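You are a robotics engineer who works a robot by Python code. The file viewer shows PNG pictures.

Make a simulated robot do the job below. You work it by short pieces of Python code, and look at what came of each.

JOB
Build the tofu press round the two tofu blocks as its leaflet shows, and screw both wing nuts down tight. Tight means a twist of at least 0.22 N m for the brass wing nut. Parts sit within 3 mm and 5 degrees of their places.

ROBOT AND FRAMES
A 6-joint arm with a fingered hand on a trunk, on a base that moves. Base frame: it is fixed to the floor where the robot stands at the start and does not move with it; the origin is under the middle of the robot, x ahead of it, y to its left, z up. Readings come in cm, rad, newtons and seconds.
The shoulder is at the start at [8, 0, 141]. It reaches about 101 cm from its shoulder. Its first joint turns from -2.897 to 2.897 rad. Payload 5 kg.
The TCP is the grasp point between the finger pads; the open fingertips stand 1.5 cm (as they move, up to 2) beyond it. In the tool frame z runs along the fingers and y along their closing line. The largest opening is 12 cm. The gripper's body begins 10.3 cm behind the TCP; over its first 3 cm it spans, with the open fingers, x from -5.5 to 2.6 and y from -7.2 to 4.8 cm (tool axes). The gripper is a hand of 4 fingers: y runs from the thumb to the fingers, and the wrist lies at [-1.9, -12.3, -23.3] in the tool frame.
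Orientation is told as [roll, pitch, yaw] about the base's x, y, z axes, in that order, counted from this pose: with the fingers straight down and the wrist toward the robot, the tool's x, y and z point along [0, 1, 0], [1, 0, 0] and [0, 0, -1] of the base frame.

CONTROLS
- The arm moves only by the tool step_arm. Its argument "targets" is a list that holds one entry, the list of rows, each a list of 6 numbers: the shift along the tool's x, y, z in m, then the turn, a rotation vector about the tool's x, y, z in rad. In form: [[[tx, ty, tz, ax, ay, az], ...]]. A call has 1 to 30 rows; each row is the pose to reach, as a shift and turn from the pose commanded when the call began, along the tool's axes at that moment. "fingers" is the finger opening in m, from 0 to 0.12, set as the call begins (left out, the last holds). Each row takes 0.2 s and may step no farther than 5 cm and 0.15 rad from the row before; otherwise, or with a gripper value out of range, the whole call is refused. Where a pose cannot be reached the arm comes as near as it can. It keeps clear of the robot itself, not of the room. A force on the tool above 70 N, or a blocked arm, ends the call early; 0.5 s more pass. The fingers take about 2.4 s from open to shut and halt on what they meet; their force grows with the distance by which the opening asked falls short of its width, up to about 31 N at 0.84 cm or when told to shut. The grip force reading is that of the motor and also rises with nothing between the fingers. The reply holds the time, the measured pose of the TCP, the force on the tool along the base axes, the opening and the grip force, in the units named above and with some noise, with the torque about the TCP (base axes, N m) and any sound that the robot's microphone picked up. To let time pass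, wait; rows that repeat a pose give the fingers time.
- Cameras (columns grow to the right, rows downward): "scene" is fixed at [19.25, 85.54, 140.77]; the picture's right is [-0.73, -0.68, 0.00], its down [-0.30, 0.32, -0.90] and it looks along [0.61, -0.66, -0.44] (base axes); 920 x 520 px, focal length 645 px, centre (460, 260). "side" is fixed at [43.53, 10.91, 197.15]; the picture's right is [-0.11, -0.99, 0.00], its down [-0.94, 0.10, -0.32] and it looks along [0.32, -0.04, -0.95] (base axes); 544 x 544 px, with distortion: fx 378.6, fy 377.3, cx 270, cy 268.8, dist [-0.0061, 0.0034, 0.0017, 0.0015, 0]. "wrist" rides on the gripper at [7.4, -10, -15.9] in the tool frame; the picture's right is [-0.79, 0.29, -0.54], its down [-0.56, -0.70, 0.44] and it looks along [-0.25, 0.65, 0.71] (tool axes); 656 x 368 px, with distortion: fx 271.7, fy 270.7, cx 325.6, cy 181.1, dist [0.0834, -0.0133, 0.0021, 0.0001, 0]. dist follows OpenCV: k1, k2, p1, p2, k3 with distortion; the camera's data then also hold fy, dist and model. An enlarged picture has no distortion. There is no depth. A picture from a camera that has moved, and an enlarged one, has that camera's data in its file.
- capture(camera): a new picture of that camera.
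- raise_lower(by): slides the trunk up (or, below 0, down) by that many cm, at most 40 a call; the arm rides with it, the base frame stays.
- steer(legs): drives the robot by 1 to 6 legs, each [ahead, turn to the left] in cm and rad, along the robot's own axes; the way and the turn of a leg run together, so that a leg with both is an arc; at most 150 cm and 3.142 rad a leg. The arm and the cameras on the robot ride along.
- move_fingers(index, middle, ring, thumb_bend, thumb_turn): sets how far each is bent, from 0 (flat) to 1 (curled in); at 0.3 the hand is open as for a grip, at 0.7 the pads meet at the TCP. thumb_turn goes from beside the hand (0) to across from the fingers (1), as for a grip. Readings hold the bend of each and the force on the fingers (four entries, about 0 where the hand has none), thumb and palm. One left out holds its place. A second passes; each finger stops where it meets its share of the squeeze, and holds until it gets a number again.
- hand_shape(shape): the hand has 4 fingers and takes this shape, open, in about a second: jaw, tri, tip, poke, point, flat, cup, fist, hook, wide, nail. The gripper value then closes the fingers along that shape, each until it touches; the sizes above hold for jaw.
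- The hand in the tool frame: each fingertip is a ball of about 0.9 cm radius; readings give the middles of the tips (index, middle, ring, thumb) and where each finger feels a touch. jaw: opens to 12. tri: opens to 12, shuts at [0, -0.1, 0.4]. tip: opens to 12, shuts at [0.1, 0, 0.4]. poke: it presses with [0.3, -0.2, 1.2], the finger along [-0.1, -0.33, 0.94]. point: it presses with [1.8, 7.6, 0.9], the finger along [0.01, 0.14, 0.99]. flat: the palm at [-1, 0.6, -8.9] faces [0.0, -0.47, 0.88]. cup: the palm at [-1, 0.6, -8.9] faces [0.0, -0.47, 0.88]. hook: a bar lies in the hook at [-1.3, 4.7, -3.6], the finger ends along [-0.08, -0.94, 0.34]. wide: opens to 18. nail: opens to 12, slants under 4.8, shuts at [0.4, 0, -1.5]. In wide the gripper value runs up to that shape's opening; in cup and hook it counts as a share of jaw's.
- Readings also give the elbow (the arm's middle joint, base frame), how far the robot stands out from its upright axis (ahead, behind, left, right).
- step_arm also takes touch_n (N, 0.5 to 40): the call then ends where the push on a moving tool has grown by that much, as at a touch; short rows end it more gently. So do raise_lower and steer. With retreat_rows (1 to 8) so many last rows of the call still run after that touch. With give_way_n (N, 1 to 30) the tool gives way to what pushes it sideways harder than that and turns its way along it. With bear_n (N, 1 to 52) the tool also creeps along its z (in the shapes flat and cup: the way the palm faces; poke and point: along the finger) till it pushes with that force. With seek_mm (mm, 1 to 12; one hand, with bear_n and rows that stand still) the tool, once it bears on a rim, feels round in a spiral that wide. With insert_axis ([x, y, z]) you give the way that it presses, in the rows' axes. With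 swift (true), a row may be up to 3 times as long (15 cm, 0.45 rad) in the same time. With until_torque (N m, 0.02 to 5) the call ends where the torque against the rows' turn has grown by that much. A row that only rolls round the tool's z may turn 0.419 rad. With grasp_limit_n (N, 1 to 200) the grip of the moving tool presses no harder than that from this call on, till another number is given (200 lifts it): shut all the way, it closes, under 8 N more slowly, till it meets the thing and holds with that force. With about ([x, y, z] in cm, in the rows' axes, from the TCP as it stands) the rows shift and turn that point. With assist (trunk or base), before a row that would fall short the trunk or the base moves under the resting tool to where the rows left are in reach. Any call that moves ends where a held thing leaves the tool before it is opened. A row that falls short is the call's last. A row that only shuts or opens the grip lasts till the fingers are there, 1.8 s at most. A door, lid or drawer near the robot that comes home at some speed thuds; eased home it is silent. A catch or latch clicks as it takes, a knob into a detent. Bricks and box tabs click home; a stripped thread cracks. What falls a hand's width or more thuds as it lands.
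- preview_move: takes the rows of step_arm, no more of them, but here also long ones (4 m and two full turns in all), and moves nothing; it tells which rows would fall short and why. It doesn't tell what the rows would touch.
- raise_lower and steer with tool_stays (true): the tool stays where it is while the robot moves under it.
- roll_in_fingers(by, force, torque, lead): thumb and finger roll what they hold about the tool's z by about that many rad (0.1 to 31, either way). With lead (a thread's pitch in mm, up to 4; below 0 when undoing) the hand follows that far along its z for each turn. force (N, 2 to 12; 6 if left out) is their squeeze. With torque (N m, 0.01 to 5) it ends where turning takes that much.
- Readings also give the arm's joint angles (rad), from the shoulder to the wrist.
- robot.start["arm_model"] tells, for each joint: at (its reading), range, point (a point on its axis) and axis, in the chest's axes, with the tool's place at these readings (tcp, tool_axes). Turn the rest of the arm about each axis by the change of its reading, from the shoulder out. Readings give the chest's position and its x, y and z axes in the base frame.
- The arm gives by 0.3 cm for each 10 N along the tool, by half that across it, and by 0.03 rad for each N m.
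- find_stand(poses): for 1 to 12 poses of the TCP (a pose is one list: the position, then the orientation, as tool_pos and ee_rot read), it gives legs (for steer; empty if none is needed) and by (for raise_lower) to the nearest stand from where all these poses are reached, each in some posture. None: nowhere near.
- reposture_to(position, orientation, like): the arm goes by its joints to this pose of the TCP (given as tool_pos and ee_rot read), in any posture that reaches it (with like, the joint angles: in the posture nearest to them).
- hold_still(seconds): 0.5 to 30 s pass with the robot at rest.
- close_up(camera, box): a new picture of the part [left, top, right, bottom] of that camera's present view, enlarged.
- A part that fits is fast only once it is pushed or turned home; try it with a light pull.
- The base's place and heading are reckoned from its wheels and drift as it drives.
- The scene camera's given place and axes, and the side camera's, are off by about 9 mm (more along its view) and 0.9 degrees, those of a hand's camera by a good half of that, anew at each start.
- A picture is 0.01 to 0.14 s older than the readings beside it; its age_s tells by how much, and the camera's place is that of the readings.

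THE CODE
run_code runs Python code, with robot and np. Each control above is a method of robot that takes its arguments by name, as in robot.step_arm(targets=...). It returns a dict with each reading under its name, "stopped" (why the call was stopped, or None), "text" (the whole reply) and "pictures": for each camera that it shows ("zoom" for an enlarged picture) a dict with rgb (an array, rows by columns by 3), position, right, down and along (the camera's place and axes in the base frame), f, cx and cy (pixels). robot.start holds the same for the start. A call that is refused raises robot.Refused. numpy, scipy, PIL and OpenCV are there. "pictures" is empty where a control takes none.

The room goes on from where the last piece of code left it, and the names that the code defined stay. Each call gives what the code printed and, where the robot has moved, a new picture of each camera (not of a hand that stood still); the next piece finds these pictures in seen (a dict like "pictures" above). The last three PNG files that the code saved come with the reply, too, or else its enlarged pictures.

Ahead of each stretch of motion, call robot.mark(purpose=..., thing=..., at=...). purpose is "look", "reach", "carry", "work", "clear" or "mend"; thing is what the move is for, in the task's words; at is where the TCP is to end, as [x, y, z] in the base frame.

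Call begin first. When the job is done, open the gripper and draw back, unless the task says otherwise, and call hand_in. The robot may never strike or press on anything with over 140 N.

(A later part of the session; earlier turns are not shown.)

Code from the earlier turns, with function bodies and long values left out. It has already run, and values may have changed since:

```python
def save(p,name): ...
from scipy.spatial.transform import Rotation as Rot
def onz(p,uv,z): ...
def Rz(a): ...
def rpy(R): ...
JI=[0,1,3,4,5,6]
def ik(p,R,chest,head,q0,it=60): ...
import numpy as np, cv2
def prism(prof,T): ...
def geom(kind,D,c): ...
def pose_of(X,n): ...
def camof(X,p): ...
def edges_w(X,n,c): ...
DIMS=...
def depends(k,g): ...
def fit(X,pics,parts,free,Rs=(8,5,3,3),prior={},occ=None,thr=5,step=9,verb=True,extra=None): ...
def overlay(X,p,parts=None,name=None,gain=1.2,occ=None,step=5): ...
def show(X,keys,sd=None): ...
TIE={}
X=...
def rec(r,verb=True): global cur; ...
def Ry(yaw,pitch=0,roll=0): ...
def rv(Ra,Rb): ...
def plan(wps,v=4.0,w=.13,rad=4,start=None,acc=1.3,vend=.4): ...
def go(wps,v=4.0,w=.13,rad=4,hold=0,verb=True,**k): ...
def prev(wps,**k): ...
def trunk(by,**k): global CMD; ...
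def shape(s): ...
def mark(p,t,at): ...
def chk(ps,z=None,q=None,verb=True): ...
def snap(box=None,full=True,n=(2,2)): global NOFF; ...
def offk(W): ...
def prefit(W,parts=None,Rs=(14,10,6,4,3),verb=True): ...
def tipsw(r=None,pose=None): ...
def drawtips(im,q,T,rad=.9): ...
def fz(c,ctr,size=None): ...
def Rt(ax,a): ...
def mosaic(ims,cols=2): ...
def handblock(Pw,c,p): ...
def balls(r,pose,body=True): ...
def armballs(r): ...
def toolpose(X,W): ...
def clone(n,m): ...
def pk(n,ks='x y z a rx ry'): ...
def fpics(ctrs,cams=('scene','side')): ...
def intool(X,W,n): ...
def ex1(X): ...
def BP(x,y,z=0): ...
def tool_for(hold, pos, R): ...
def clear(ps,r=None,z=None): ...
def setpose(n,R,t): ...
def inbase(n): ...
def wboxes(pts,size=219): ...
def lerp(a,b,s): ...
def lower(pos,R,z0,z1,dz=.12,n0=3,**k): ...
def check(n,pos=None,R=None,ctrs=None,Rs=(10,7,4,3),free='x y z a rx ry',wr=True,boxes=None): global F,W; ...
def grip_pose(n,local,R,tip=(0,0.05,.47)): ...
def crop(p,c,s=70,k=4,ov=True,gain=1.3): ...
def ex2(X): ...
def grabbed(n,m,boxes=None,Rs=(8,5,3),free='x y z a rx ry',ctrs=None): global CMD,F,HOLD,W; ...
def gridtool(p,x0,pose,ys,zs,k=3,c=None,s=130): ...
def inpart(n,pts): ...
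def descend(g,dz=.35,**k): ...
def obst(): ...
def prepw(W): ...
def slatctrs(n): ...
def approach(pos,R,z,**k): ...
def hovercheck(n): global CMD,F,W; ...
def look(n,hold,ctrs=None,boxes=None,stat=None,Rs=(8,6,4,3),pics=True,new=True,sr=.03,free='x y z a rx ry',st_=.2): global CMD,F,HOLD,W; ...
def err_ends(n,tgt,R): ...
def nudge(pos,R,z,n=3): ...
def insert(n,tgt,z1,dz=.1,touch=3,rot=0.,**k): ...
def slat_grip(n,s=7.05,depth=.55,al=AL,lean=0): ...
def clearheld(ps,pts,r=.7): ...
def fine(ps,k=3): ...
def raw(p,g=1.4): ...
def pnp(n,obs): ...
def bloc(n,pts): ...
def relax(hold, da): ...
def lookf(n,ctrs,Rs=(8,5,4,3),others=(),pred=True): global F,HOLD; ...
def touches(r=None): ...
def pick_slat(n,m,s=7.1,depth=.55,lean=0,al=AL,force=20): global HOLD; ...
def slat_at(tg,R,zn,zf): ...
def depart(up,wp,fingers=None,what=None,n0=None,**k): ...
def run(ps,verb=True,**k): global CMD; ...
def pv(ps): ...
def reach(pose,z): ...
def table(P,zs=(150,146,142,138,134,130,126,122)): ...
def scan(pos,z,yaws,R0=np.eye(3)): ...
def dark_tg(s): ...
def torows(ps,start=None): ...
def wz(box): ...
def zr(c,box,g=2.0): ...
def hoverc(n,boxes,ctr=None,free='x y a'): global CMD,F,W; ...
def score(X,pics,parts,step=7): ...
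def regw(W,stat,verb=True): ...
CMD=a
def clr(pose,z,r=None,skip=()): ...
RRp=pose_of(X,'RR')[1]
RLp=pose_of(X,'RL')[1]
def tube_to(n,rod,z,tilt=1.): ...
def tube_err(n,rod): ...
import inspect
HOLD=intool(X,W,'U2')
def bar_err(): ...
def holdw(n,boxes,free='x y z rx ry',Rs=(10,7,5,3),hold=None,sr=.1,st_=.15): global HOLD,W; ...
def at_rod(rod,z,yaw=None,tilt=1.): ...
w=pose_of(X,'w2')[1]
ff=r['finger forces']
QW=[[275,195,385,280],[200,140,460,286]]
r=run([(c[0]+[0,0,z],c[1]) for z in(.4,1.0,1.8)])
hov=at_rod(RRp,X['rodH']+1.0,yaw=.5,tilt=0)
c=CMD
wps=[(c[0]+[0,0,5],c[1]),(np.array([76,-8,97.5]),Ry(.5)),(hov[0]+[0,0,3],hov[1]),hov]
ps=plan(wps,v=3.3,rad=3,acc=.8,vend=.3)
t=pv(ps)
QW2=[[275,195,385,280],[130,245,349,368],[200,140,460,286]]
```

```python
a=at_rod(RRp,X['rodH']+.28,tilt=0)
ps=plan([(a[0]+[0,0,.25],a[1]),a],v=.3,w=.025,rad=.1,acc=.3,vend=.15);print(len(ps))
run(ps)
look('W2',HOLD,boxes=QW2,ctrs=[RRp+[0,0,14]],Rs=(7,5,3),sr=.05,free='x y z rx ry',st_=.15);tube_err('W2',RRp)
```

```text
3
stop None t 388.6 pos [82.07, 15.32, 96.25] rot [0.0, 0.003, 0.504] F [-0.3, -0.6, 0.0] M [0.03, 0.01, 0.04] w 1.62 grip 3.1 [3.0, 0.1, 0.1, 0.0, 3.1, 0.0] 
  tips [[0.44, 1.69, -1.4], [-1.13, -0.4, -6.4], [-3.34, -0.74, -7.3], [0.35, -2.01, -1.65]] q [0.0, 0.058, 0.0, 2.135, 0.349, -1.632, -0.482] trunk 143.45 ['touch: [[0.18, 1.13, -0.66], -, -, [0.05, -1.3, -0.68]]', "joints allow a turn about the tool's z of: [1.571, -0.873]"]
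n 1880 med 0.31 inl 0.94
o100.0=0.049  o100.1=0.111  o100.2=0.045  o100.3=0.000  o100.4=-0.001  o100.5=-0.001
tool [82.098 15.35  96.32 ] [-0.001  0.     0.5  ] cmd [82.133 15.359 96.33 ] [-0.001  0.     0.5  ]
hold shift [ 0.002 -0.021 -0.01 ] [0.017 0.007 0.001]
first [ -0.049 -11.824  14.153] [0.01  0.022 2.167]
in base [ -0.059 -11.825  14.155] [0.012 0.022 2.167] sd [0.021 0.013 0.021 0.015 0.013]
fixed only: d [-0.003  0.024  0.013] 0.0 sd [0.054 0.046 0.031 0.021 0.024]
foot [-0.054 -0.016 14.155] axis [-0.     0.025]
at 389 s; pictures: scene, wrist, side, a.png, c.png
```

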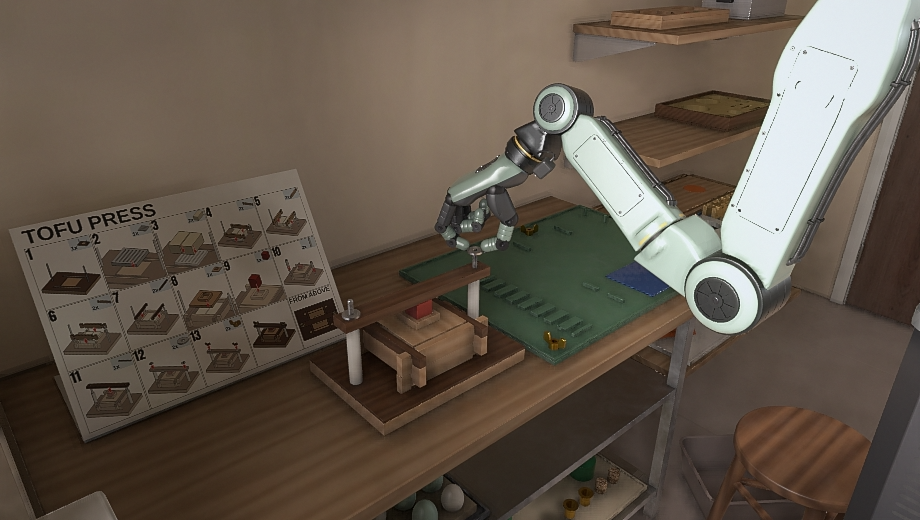

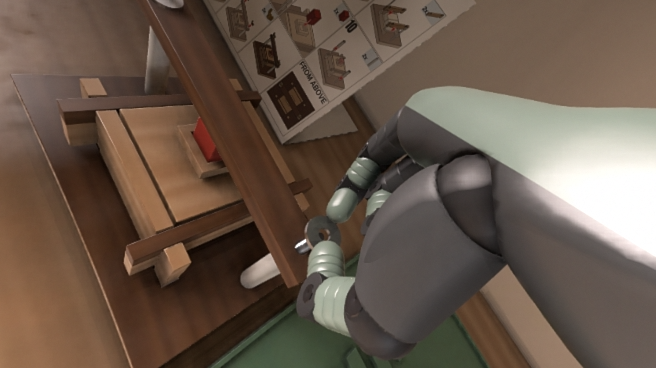

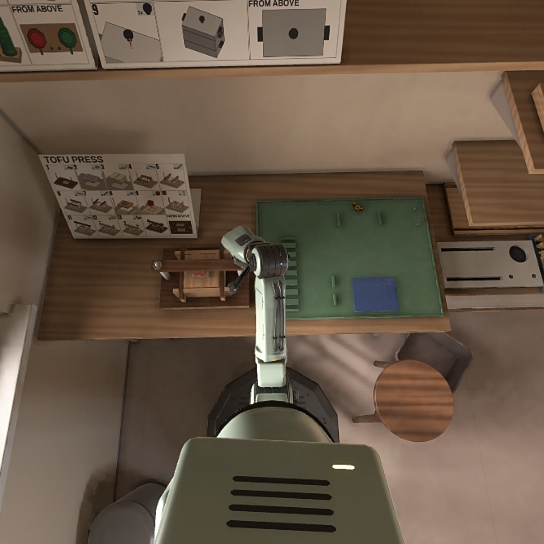

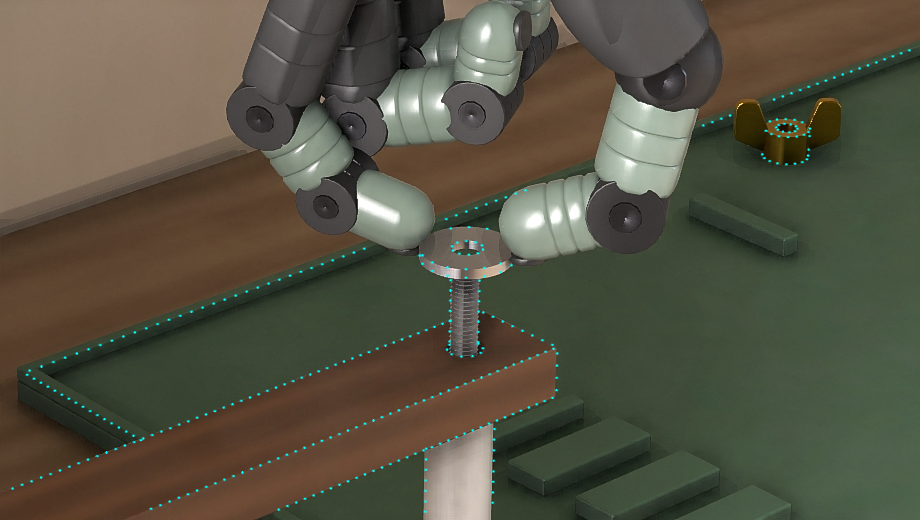

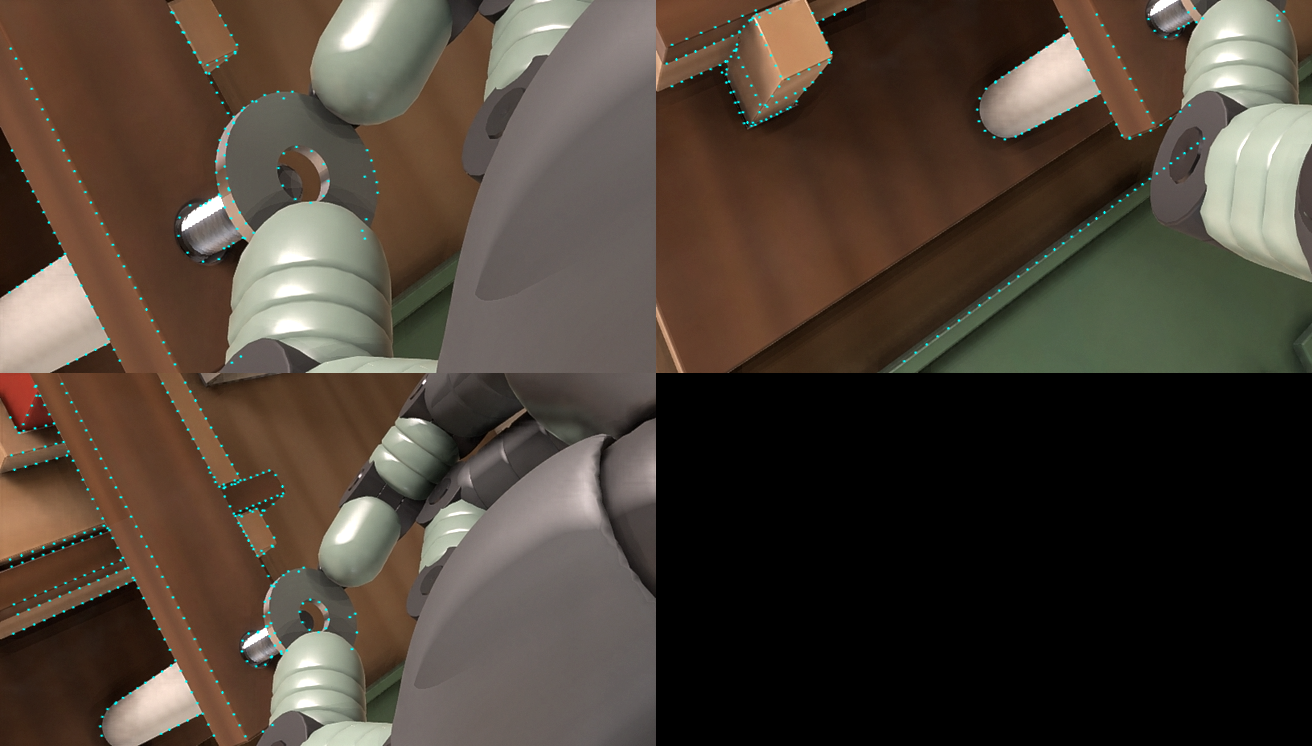

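```python
zs=[14.06,13.95,13.84,13.72,13.58,13.4,13.1,12.7,12.3,11.95,11.7,11.55,11.42,11.3]
ps=[at_rod(RRp,z,tilt=0) for z in zs]
r=run(ps,touch_n=2.5)
look('W2',HOLD,boxes=QW2,ctrs=[RRp+[0,0,12]],Rs=(7,5,3),sr=.05,free='x y z rx ry',st_=.15);tube_err('W2',RRp)
```

```text
stop stopped in row 14: the force on the tool changed by as much as was asked; the commanded pose now lies on the row's line, as far along as the tool got t 392.1 pos [82.31, 15.34, 93.67] rot [0.0, 0.001, 0.504] F [0.9, -0.2, 0.5] M [0.0, 0.01, 0.0] w 1.63 grip 2.4 [3.7, 0.1, 0.0, 0.0, 3.3, 0.0] 
  tips [[0.44, 1.69, -1.4], [-1.13, -0.4, -6.4], [-3.34, -0.74, -7.3], [0.35, -2.01, -1.65]] q [0.0, 0.028, 0.0, 2.08, 0.347, -1.555, -0.51] trunk 143.45 ['touch: [[0.34, 1.06, -0.75], -, -, [0.1, -1.31, -0.74]]', "joints allow a turn about the tool's z of: [1.745, -1.047]", "stopped in row 14: the force on the tool changed by as much as was asked; the commanded pose now lies on the row's line, as far along as the tool got"]
n 2003 med 0.33 inl 0.96
o101.0=0.016  o101.1=0.076  o101.2=-0.036  o101.3=-0.001  o101.4=-0.001  o101.5=-0.001
tool [82.196 15.339 93.587] [-0.001  0.     0.501] cmd [82.181 15.263 93.623] [-0.     0.001  0.501]
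hold shift [-0.001 -0.    -0.003] [ 0.005 -0.023  0.001]
first [  0.045 -11.826  11.423] [ 0.012 -0.001  2.168]
in base [  0.04  -11.827  11.423] [ 0.017 -0.001  2.168] sd [0.022 0.01  0.024 0.016 0.015]
fixed only: d [-0.005  0.015  0.013] 0.0 sd [0.053 0.046 0.036 0.024 0.026]
foot [ 0.044 -0.028 11.423] axis [0.015 0.007]
at 392 s; pictures: scene, wrist, side, a.png, c.png
```

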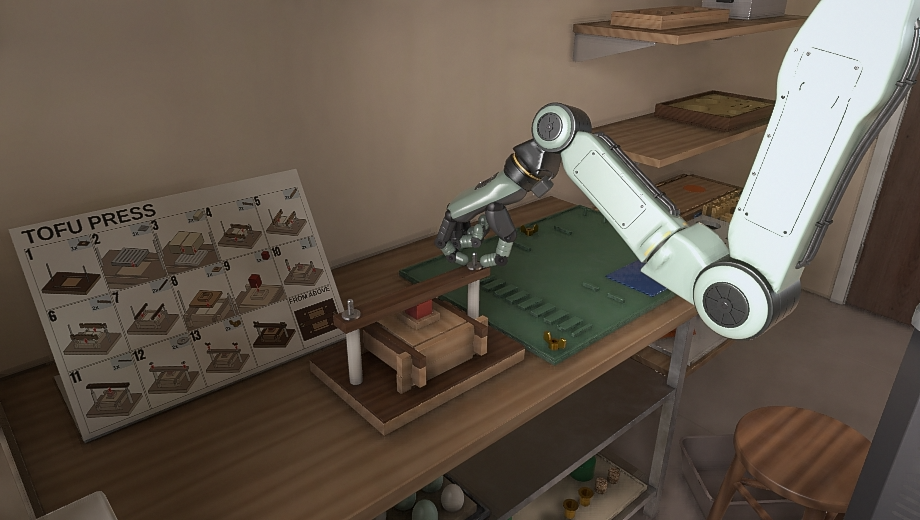

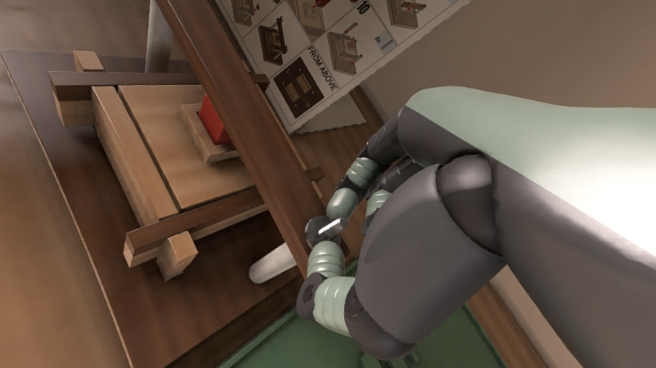

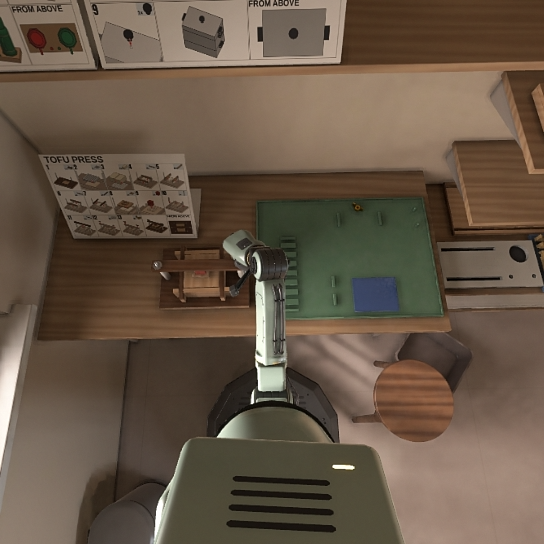

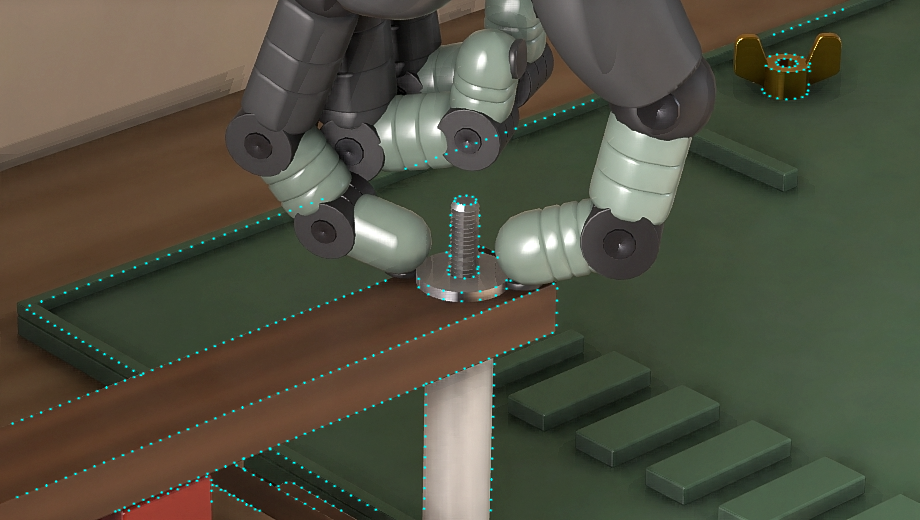

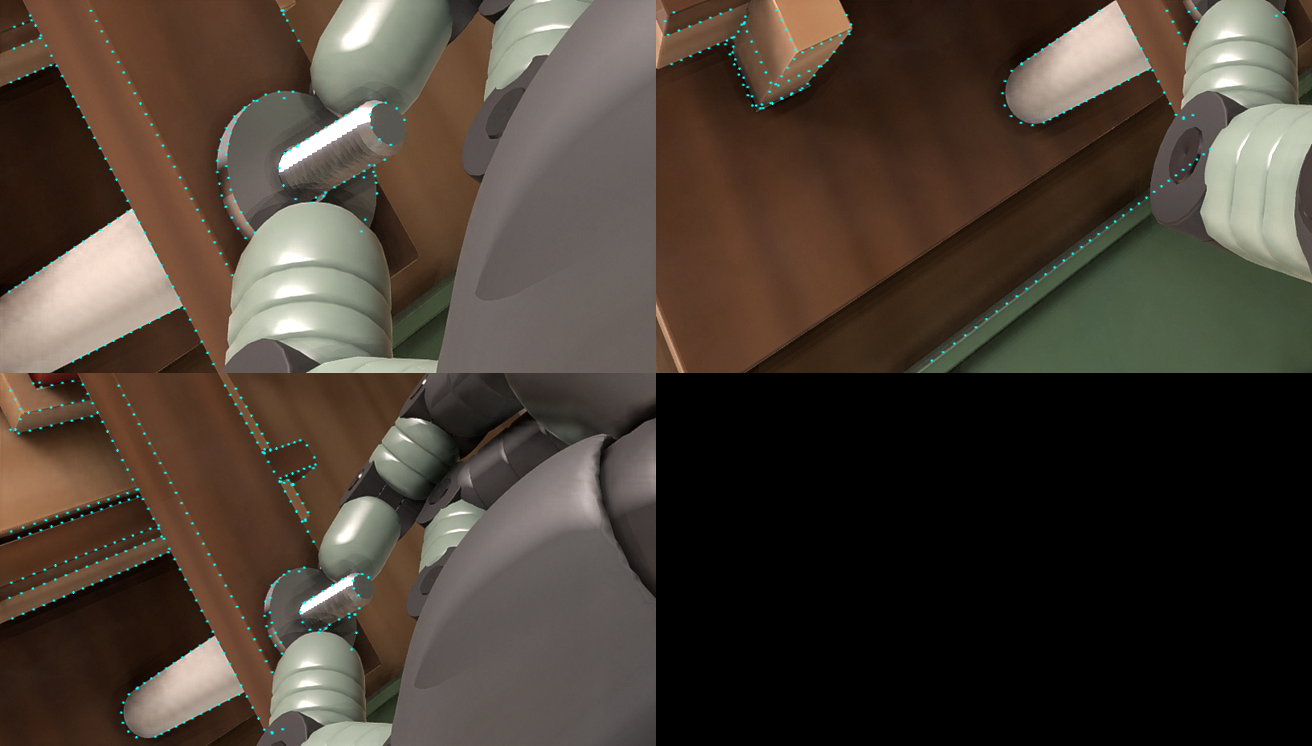

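```python
n1=pose_of(X,'n1')[1];n2=pose_of(X,'n2')[1]
NA=fz('scene',n1+[0,0,1],36);NB=fz('side',n1+[0,0,1],30);NC=fz('scene',n2+[0,0,1],56);ND=fz('side',n2+[0,0,1],36)
save(raw(NA,1.6),'a.png');save(raw(NC,1.6),'b.png');save(np.hstack([raw(NB,1.5),raw(ND,1.5)]),'c.png')
names=[k for k,v in globals().items() if inspect.isfunction(v)];print(names)
```

```text
['save', 'zoom', 'least_squares', 'camR', 'ray', 'tri', 'onz', 'proj', 'Rz', 'corr', 'LP', 'pt', 'ob', 'unpack', 'res', 'cam', 'Rrpy', 'rpy', 'fk', 'ik', 'ikpath', 'st', 'feas', 'map_coordinates', 'rect', 'boxe', 'sol', 'circ', 'cyl', 'csol', 'prism', 'geom', 'blocked', 'findedge', 'tiles', 'pose_of', 'camof', 'addpart', 'edges_w', 'samples', 'gres', 'depends', 'fit', 'overlay', 'show', 'T2', 'drive', 'brief', 'rec', 'chestR', 'handmask', 'Ry', 'rv', 'meas', 'chaikin', 'plan', 'torows', 'run', 'measbest', 'toolfromcam', 'go', 'prev', 'trunk', 'shape', 'mark', 'chk', 'snap', 'offk', 'prefit', 'tipsw', 'drawtips', 'fz', 'Rt', 'mosaic', 'handblock', 'balls', 'armballs', 'prepw', 'toolpose', 'clone', 'pk', 'fpics', 'intool', 'ex1', 'BP', 'tool_for', 'obst', 'clear', 'setpose', 'inbase', 'wboxes', 'look', 'lerp', 'lower', 'check', 'grip_pose', 'grabbed', 'regw', 'crop', 'ex2', 'gridtool', 'slat_grip', 'inpart', 'descend', 'slatctrs', 'approach', 'hovercheck', 'pick_slat', 'err_ends', 'nudge', 'insert', 'clearheld', 'fine', 'raw', 'pnp', 'bloc', 'relax', 'lookf', 'touches', 'f', 'slat_at', 'depart', 'pv', 'reach', 'table', 'scan', 'dark_tg', 'wz', 'zr', 'hoverc', 'score', 'regw0', 'clr', 'tube_to', 'tube_err', 'bar_err', 'holdw', 'at_rod']
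at 392 s; pictures: a.png, b.png, c.png
```

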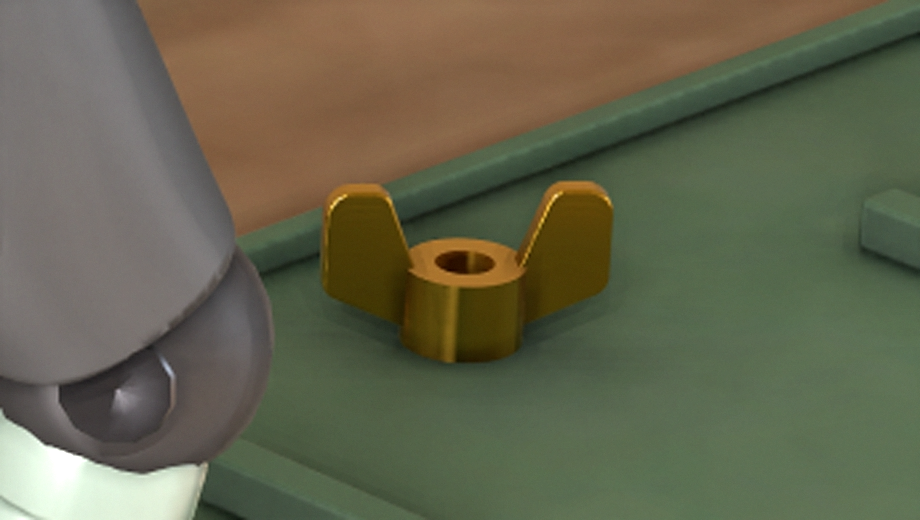

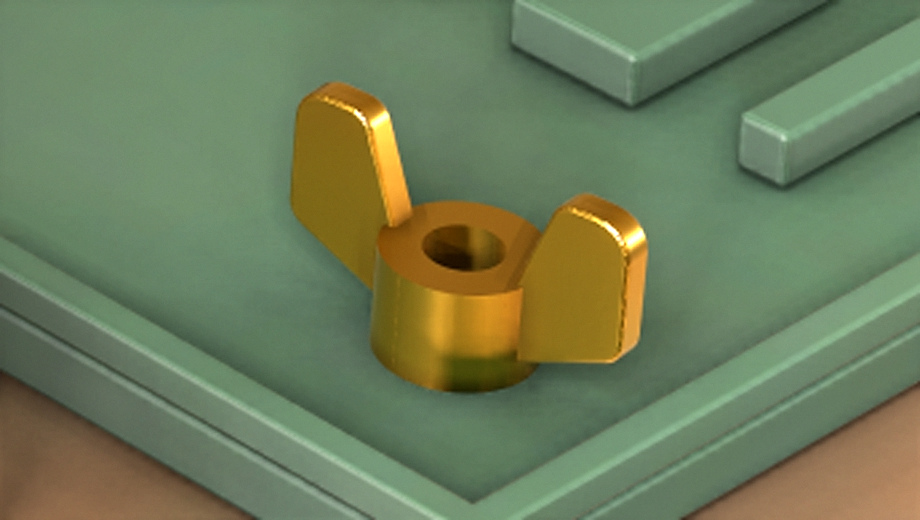

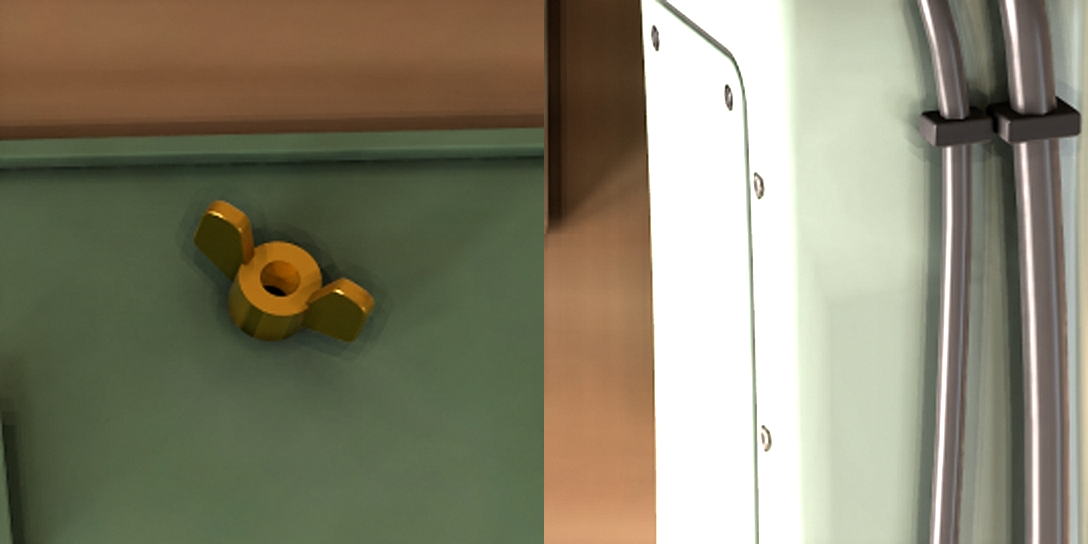

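```python
g=geom('nut',X,np.array([10,0,20.]))
print(type(g),len(g))
for part in g:
    print(type(part),len(part),part[0] if len(part) else None)
g=geom('slat',X,np.array([10,0,20.]));print(len(g[0]),g[0][0],g[1][0])
print(prism([(0,0),(1,0),(1,1)],.3))
import dis
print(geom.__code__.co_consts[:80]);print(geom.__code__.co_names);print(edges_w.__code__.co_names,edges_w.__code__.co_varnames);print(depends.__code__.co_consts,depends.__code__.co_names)
```

```text
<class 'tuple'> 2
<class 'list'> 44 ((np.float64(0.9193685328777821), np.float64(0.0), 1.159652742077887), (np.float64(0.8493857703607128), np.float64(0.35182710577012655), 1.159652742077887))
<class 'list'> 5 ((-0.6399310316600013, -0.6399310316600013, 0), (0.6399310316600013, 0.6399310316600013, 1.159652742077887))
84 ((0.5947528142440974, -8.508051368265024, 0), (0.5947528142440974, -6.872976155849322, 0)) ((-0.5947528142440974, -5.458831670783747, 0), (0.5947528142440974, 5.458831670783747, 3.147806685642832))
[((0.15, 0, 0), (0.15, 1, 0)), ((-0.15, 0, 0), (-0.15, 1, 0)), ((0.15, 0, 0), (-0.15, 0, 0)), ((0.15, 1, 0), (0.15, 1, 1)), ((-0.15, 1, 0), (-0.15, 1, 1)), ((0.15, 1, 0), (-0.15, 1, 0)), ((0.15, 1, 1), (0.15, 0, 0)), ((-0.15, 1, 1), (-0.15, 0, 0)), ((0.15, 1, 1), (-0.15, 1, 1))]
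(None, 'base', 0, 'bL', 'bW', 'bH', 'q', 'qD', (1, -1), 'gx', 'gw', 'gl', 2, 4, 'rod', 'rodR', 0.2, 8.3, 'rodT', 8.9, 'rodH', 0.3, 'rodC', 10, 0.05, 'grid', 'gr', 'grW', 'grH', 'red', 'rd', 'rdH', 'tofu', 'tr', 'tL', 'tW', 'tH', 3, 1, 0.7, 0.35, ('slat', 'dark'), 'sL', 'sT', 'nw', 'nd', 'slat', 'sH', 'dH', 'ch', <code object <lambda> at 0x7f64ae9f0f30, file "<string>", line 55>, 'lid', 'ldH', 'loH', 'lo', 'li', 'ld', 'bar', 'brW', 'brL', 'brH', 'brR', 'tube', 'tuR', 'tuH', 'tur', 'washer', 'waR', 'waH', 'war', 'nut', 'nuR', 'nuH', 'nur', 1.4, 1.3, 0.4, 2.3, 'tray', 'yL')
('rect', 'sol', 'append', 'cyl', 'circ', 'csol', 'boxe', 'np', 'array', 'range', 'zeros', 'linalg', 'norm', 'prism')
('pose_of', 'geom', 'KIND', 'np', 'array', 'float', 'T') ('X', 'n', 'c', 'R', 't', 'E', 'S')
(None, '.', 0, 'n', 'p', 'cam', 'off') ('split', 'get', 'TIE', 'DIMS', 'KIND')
at 392 s; pictures: none, as the robot has not moved
```

```python
geom0=geom
X.update(wT=.32,w0=.25,wR=2.15,w1z=.85,wZ=2.33,wi=1.35,wj=.78)
def geom(kind,D,c):
    E,S=geom0(kind,D,c)
    if kind!='nut':return E,S
    E=list(E);S=list(S[:3]);t=D['wT']/2;Rw,Z=D['wR'],D['wZ']
    for s in(1,-1):
        lo=np.array([[D['nuR'],D['w0']],[Rw-.08,D['w1z']-.04]]);ou=np.array([[Rw,D['w1z']+.1],[Rw,Z-.4]]);tp=np.array([[Rw-.38,Z],[D['wi']+.18,Z]]);inn=np.array([[D['wi']-.06,Z-.14],[D['wj'],D['nuH']]])
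        cor=np.array([[Rw-.03,Z-.25],[Rw-.22,Z-.04]])
        for seg in(lo,ou,tp,inn,cor):
            d=seg[1]-seg[0];nrm=np.array([d[1],-d[0]]);vis=(np.array([s*c[0],c[2]])-seg[0])@nrm>0
            for sy in(1,-1):
                near=sy*c[1]>0
                if vis!=near:E.append(tuple((s*p[0],sy*t,p[1]) for p in seg))
        for a,b,z0,z1 in((.9,Rw-.1,D['w1z']+.05,1.3),(1.2,Rw-.1,1.3,1.9),(1.45,Rw-.25,1.9,Z-.1)):
            S.append(((min(s*a,s*b),-t+.03,z0),(max(s*a,s*b),t-.03,z1)))
    return E,S
print(DIMS,TIE)
for p in (NA,NB,NC):p['parts']=['n1','n2']
X['n2.a']=-.12
save(overlay(X,NA,parts=['n1'],step=8,gain=1.5),'a.png');save(overlay(X,NC,parts=['n2'],step=8,gain=1.3),'b.png');save(overlay(X,NB,parts=['n1'],step=8,gain=1.5),'c.png')
```

```text
{'base': 'bL bW bH q qD gx gw gl', 'rod': 'rodR rodT rodC rodH', 'grid': 'gr grW grH', 'red': 'rd rdH', 'tofu': 'tL tW tH tr', 'slat': 'sL sT sH gx nw nd ch', 'dark': 'sL sT dH gx nw nd', 'lid': 'ld ldH lo li loH', 'bar': 'brL brW brH brR rod', 'tube': 'tuR tur tuH', 'washer': 'waR war waH', 'nut': 'nuR nur nuH', 'tray': 'yL yW yH', 'plate': 'plL plW tz'} {'grid': 'zy', 'red': 'zy', 'lid': 'zy', 's1': 'zy', 's2': 'zy', 's3': 'zy', 's4': 'zy', 's5': 'zy', 's6': 'zy', 't1': 'zy', 't2': 'zy', 'd1': 'zy', 'd2': 'zy', 'bar': 'zy', 'tray': 'zy', 'u1': 'zy', 'u2': 'zy', 'w1': 'zy', 'w2': 'zy', 'n1': 'zy', 'n2': 'zy', 'RL': 'base.z', 'RR': 'base.z'}
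at 392 s; pictures: a.png, b.png, c.png
```

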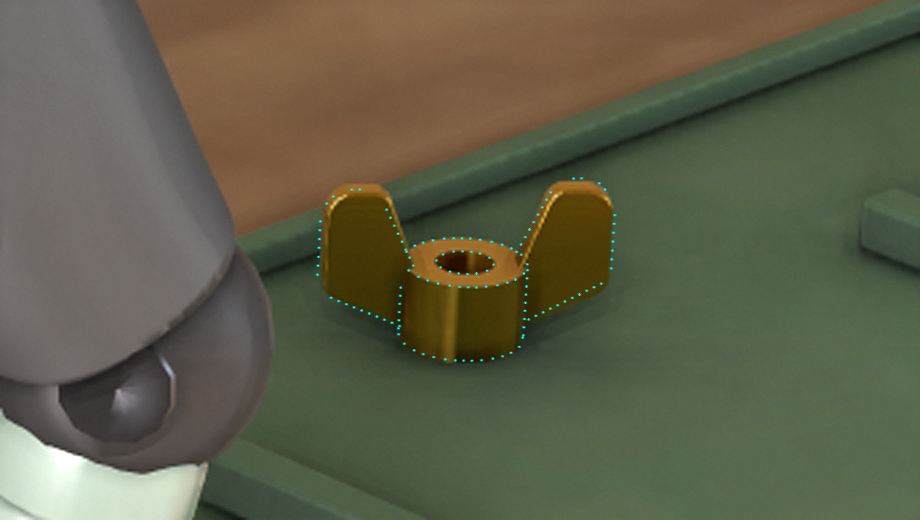

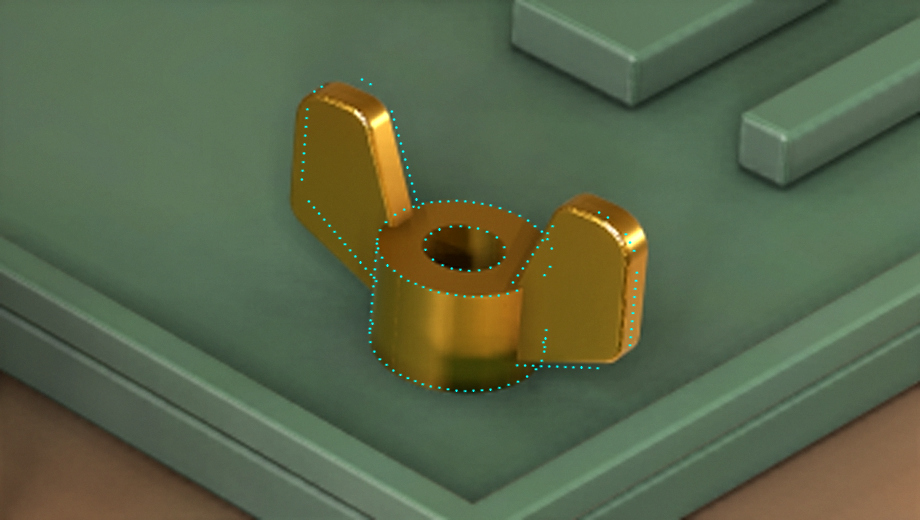

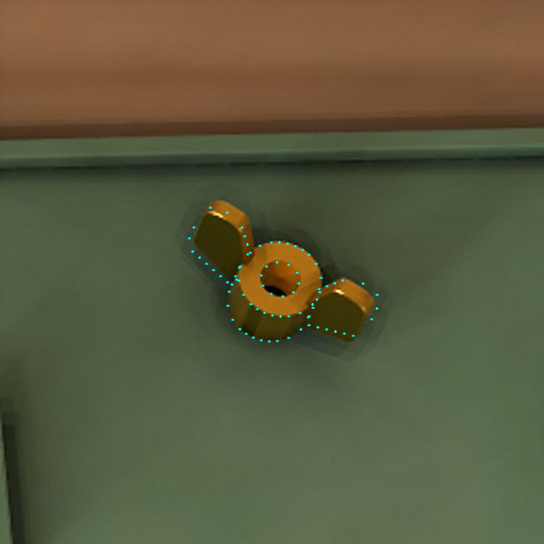

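```python
DIMS['nut']='nuR nur nuH wT w0 wR w1z wZ wi wj'
X['n2.a']=-.04;X['n1.a']=.83
NA['parts']=['n1'];NB['parts']=['n1'];NC['parts']=['n2']
fr=pk('n1','x y a')+pk('n2','x y a')+'nuR nur nuH wT w0 wR w1z wZ wi wj'.split()
sd=fit(X,[NA,NB,NC],['n1','n2'],fr,Rs=(10,7,5,4),step=5,prior={k:(X[k],.1) for k in fr});show(X,fr)
save(overlay(X,NA,parts=['n1'],step=8,gain=1.5),'a.png');save(overlay(X,NC,parts=['n2'],step=8,gain=1.3),'b.png');save(overlay(X,NB,parts=['n1'],step=8,gain=1.5),'c.png')
n1=pose_of(X,'n1')[1];n2=pose_of(X,'n2')[1];Rtr=Rz(X['tray.a'])
print('n1 far rim',Rtr.T@(onz(camof(X,NB),(272,163),n1[2])-n1),Rtr.T@(onz(camof(X,NB),(272,153),n1[2]+.41)-n1))
print('n2 corner',Rtr.T@(onz(camof(X,NC),(473,503),n2[2]+.41)-n2))
for uv in((782,184),(740,160),(633,104),(513,46)):print('rack',Rtr.T@(onz(camof(X,NC),uv,n2[2])-n2))
print('rib',Rtr.T@(onz(camof(X,NB),(15,430),n1[2])-n1))
```

```text
n 565 med 0.29 inl 0.94
n1.x=101.666  n1.y=-25.791  n1.a=0.808  n2.x=69.730  n2.y=9.003  n2.a=0.010  nuR=0.904  nur=0.436  nuH=1.157  wT=0.331  w0=0.241  wR=2.091  w1z=0.774  wZ=2.346  wi=1.214  wj=0.767
n1 far rim [ 3.489 -0.399  0.   ] [ 3.512 -0.314  0.41 ]
n2 corner [-2.444  2.594  0.41 ]
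rack [-0.266 -4.969  0.   ]
rack [ 0.336 -4.997  0.   ]
rack [ 1.824 -4.989  0.   ]
rack [ 3.458 -4.904  0.   ]
rib [-2.933  5.842  0.   ]
at 392 s; pictures: a.png, b.png, c.png
```

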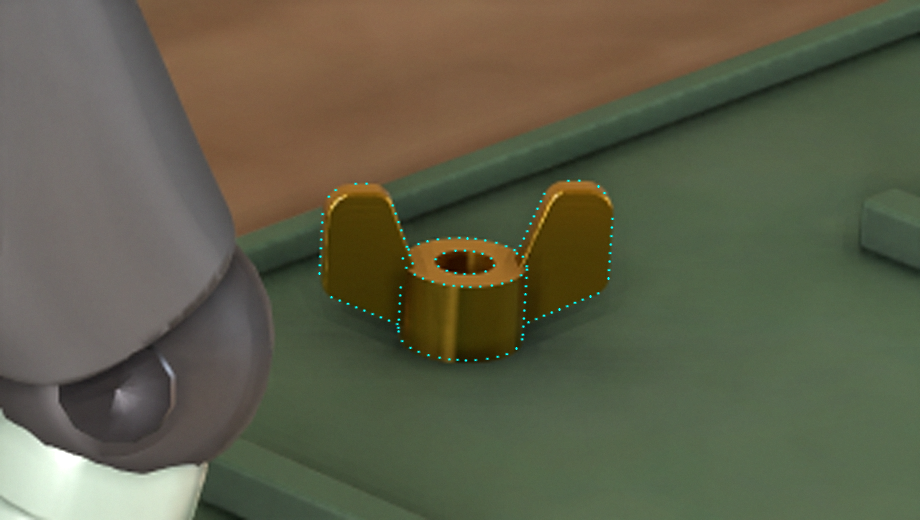

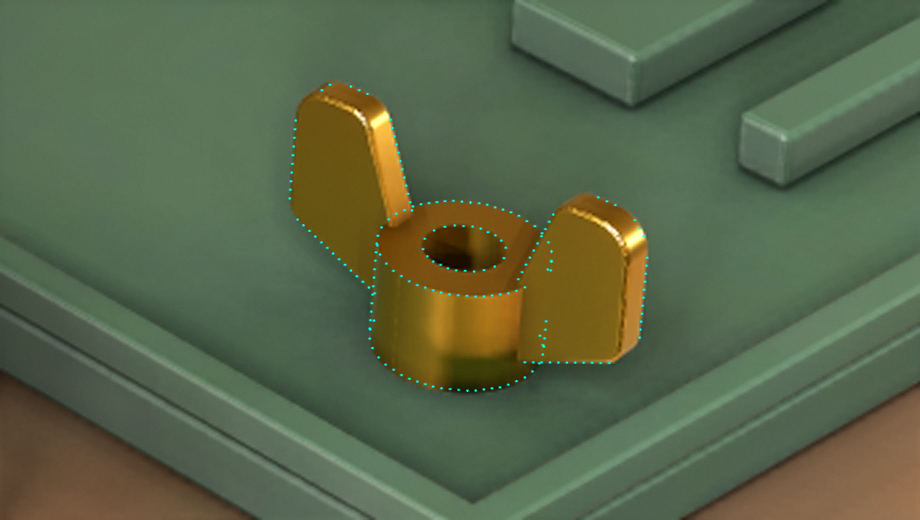

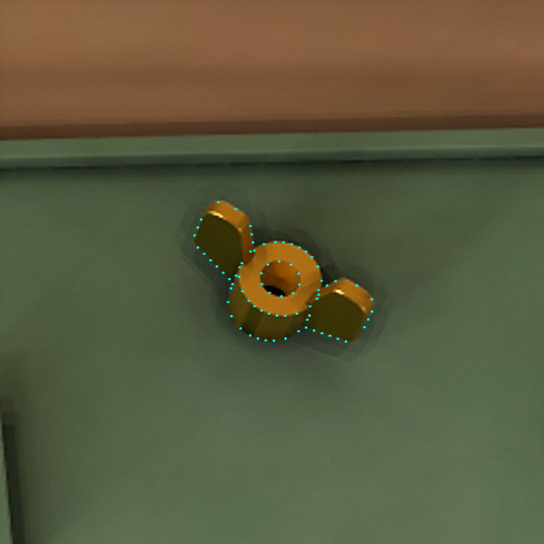

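```python
am=robot.start['arm_model'];print([ (j['range']) for j in am['joints']] if 'joints' in am else am)
def yawrange(p,z,y0=.3):
    ch=np.array(cur['chest position'],float);ch[2]=z;hd=np.arctan2(cur['chest axes'][0][1],cur['chest axes'][0][0])
    e,q6,el=reach((p,Ry(y0)),z)
    if e>.1:return None
    q0=np.zeros(7);q0[JI]=q6;out=[]
    for s in(-1,1):
        q=q0.copy();y=y0;last=q0
        while abs(y)<3.6:
            q,e,el=ik(p,Ry(y+s*.05),ch,hd,q)
            if e>.05 or q[1]<-.25:break
            y+=s*.05;last=q
        out.append((round(y,2),last[JI].round(2).tolist()))
    return out
for nm,p in(('L',RLp+[0,0,15.1]),('R',RRp+[0,0,15.1])):
    for z in(155,152,149,146,143.45,140):print(nm,z,yawrange(p,z))
```

```text
{'at': [0.98751, 0.49602, 0.0, 1.96245, 0.58329, -1.99334, -0.61593], 'range': [[-2.86234, 2.86234], [-1.15192, 2.16421], [0.0, 0.0], [0.03491, 2.56563], [-2.86234, 2.86234], [-2.00713, 2.00713], [-3.00197, 3.00197]], 'point': [[7.99, 0.02, 10.51], [7.99, 0.02, 0.01], [11.19, -4.83, -10.73], [20.54, -19.0, -33.95], [25.98, -27.23, -27.96], [34.01, -39.41, -10.03], [38.22, -39.41, -15.62]], 'axis': [[0.0001, -0.0001, -1.0], [-0.8346, -0.5508, 0.0], [0.0, 0.0, 0.0], [-0.8346, -0.5508, 0.0], [0.3477, -0.5268, 0.7757], [-0.4613, -0.8163, -0.3476], [0.6019, -0.0001, -0.7986]], 'slides': [False, False, False, False, False, False, False], 'tcp': [46.31, -37.47, -33.33], 'tool_axes': [[0.0, 1.0, -0.0001], [1.0, 0.0, 0.0001], [0.0001, -0.0001, -1.0]]}
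L 155 [(-1.55, [-0.83, 0.61, 1.0, -0.53, -2.0, 2.15]), (3.2, [-0.57, 0.99, 0.25, 0.25, -1.84, -2.73])]
L 152 [(-1.3, [-0.85, 0.52, 1.24, -0.63, -2.01, 1.85]), (2.7, [-0.49, 0.74, 0.85, 0.51, -2.01, -2.19])]
L 149 [(-1.1, [-0.86, 0.47, 1.42, -0.68, -1.99, 1.6]), (2.4, [-0.45, 0.64, 1.11, 0.63, -2.01, -1.85])]
L 146 [(-1.0, [-0.86, 0.46, 1.53, -0.71, -2.01, 1.45]), (2.2, [-0.43, 0.59, 1.29, 0.68, -2.0, -1.61])]
L 143.45 [(-0.85, [-0.86, 0.44, 1.64, -0.72, -1.99, 1.27]), (2.05, [-0.42, 0.57, 1.42, 0.71, -1.99, -1.44])]
L 140 [(-0.7, [-0.85, 0.43, 1.76, -0.71, -1.99, 1.08]), (1.9, [-0.41, 0.55, 1.55, 0.72, -2.0, -1.25])]
R 155 [(-1.55, [-0.47, 0.21, 1.62, -0.67, -1.99, 1.68]), (1.85, [0.03, 0.33, 1.45, 0.65, -1.99, -1.78])]
R 152 [(-1.45, [-0.47, 0.2, 1.73, -0.7, -2.01, 1.54]), (1.7, [0.05, 0.31, 1.58, 0.69, -1.99, -1.6])]
R 149 [(-1.3, [-0.47, 0.18, 1.86, -0.72, -1.99, 1.36]), (1.55, [0.07, 0.28, 1.71, 0.71, -1.99, -1.42])]
R 146 [(-1.2, [-0.47, 0.18, 1.95, -0.73, -2.01, 1.21]), (1.45, [0.07, 0.28, 1.8, 0.72, -2.0, -1.28])]
R 143.45 [(-1.05, [-0.46, 0.17, 2.05, -0.71, -1.99, 1.04]), (1.3, [0.08, 0.27, 1.91, 0.72, -1.99, -1.12])]
R 140 [(-0.9, [-0.44, 0.18, 2.15, -0.67, -1.99, 0.85]), (1.15, [0.08, 0.27, 2.02, 0.7, -2.0, -0.93])]
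at 392 s; pictures: none, as the robot has not moved
```

```python
def nut_grip(n,yaw,h=1.42,pitch=.035):
    R=Rz(yaw)@Rot.from_rotvec([0,-pitch,0]).as_matrix()@Ry(0)
    return (pose_of(X,n)[1]+[0,0,h]-R@np.array([0,.05,0])*[1,1,0],R)
g=nut_grip('n1',X['n1.a']-np.pi/2);print(g[0],rpy(g[1]),'thumb/finger height',(g[1]@[0,-1.5,0])[2],(g[1]@[0,1.3,0])[2])
c=CMD;up=(c[0]+[1.2,-1.2,6],Ry(.4))
ps1=plan([(c[0]+[0,0,3.8],c[1]),up],v=3,w=.1,rad=1)
ps=plan([(np.array([97,-17,94.]),Ry(-.55)),(g[0]+[0,0,8],g[1]),(g[0]+[0,0,3.2],g[1])],v=4.2,rad=4,start=up)
print(len(ps1),len(ps));t=pv(ps1+ps+[g]);clear(ps1[2:]+ps)
assert 'every row' in t
mark('clear','washer',up[0]);run([CMD],fingers=.030);run(ps1)
setpose('W2',np.eye(3),RRp+[0,0,11.34])
mark('reach','wing nut',g[0]);shape('tri')
run(ps,fingers=.024)
QN=[[240,190,380,290],[200,140,460,286]]
hoverc('n1',QN,ctr=n1+[0,0,2],free='x y a')
```

```text
[101.63  -25.756  82.402] [ 0.    -0.035 -0.763] thumb/finger height -0.052489281906504294 0.045490710985637055
5 16
every row is in reach
fingertips at the last pose, as now bent (base frame): [[103.1, -26.5, 83.9], [100.5, -26.0, 88.8], [98.7, -27.4, 89.7], [100.4, -24.0, 83.9]]
clear {'RR': (2.4, 0)}
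stop None t 393.6 pos [82.31, 15.35, 93.65] rot [0.0, 0.003, 0.504] F [0.1, 0.0, -0.3] M [-0.03, 0.0, 0.04] w 3.02 grip 0.0 [0.1, 0.0, 0.1, 0.0, 0.0, 0.0] 
  tips [[0.34, 2.4, -1.46], [-1.15, -0.4, -5.62], [-3.27, -0.9, -6.63], [0.28, -2.48, -1.59]] q [0.0, 0.028, 0.0, 2.08, 0.347, -1.555, -0.51] trunk 143.45 ['mean force: [-0.01, -0.07, 0.38]', "joints allow a turn about the tool's z of: [1.745, -1.047]"]
stop None t 395.1 pos [83.29, 14.19, 99.6] rot [0.001, 0.001, 0.399] F [-0.2, 0.1, -0.4] M [-0.02, 0.02, 0.02] w 2.99 grip 0.1 [0.0, 0.0, 0.1, 0.1, 0.0, 0.1] 
  tips [[0.5, 2.42, -1.5], [-1.15, -0.4, -5.62], [-3.33, -0.82, -6.56], [0.28, -2.48, -1.59]] q [0.003, 0.117, 0.0, 2.175, 0.298, -1.703, -0.374] trunk 143.45 ["joints allow a turn about the tool's z of: [1.396, -0.873]"]
stop None t 396.0 pos [83.31, 14.2, 99.62] rot [0.004, 0.003, 0.402] F [-0.2, -1.1, 0.8] M [0.03, 0.04, 0.01] w 11.2 grip 0.1 [0.0, 0.0, 0.1, 0.0, 0.0, 0.0] 
  tips [[1.13, 6.6, 0.53], [-1.25, 6.24, 0.5], [-3.33, -0.82, -6.56], [0.11, -6.9, 0.25]] q [0.003, 0.117, 0.0, 2.175, 0.298, -1.703, -0.375] trunk 143.45 []
stop None t 399.6 pos [101.82, -25.67, 85.5] rot [0.003, -0.03, -0.761] F [0.4, -0.2, -0.2] M [0.0, -0.01, -0.04] w 2.49 grip 0.1 [0.0, 0.0, 0.0, 0.1, 0.0, 0.0] 
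  tips [[1.09, 2.1, 0.53], [-1.11, 2.08, 0.45], [-3.25, -0.73, -6.63], [0.03, -2.23, 0.33]] q [0.396, 0.668, 0.0, 0.859, -0.209, -0.878, 0.344] trunk 143.45 ["joints allow a turn about the tool's z of: [0.698, -0.873]"]
reg 0.584 [np.float64(0.032), np.float64(-0.088), np.float64(0.041), np.float64(-0.0), np.float64(0.0), np.float64(0.0)]
n 161 med 0.3 inl 0.94
part moved [-0.004 -0.001  0.   ] -0.006647719974705146
tool [101.706 -25.754  85.583] [ 0.003 -0.031 -0.762] cmd [101.63  -25.756  85.602] [ 0.    -0.035 -0.763]
[[ 1.166 -2.111  4.14 ]
 [-1.034 -2.107  4.213]
 [-3.22   0.903 11.196]
 [ 0.07   2.214  4.202]]
at 400 s; pictures: scene, wrist, side, a.png, c.png
```

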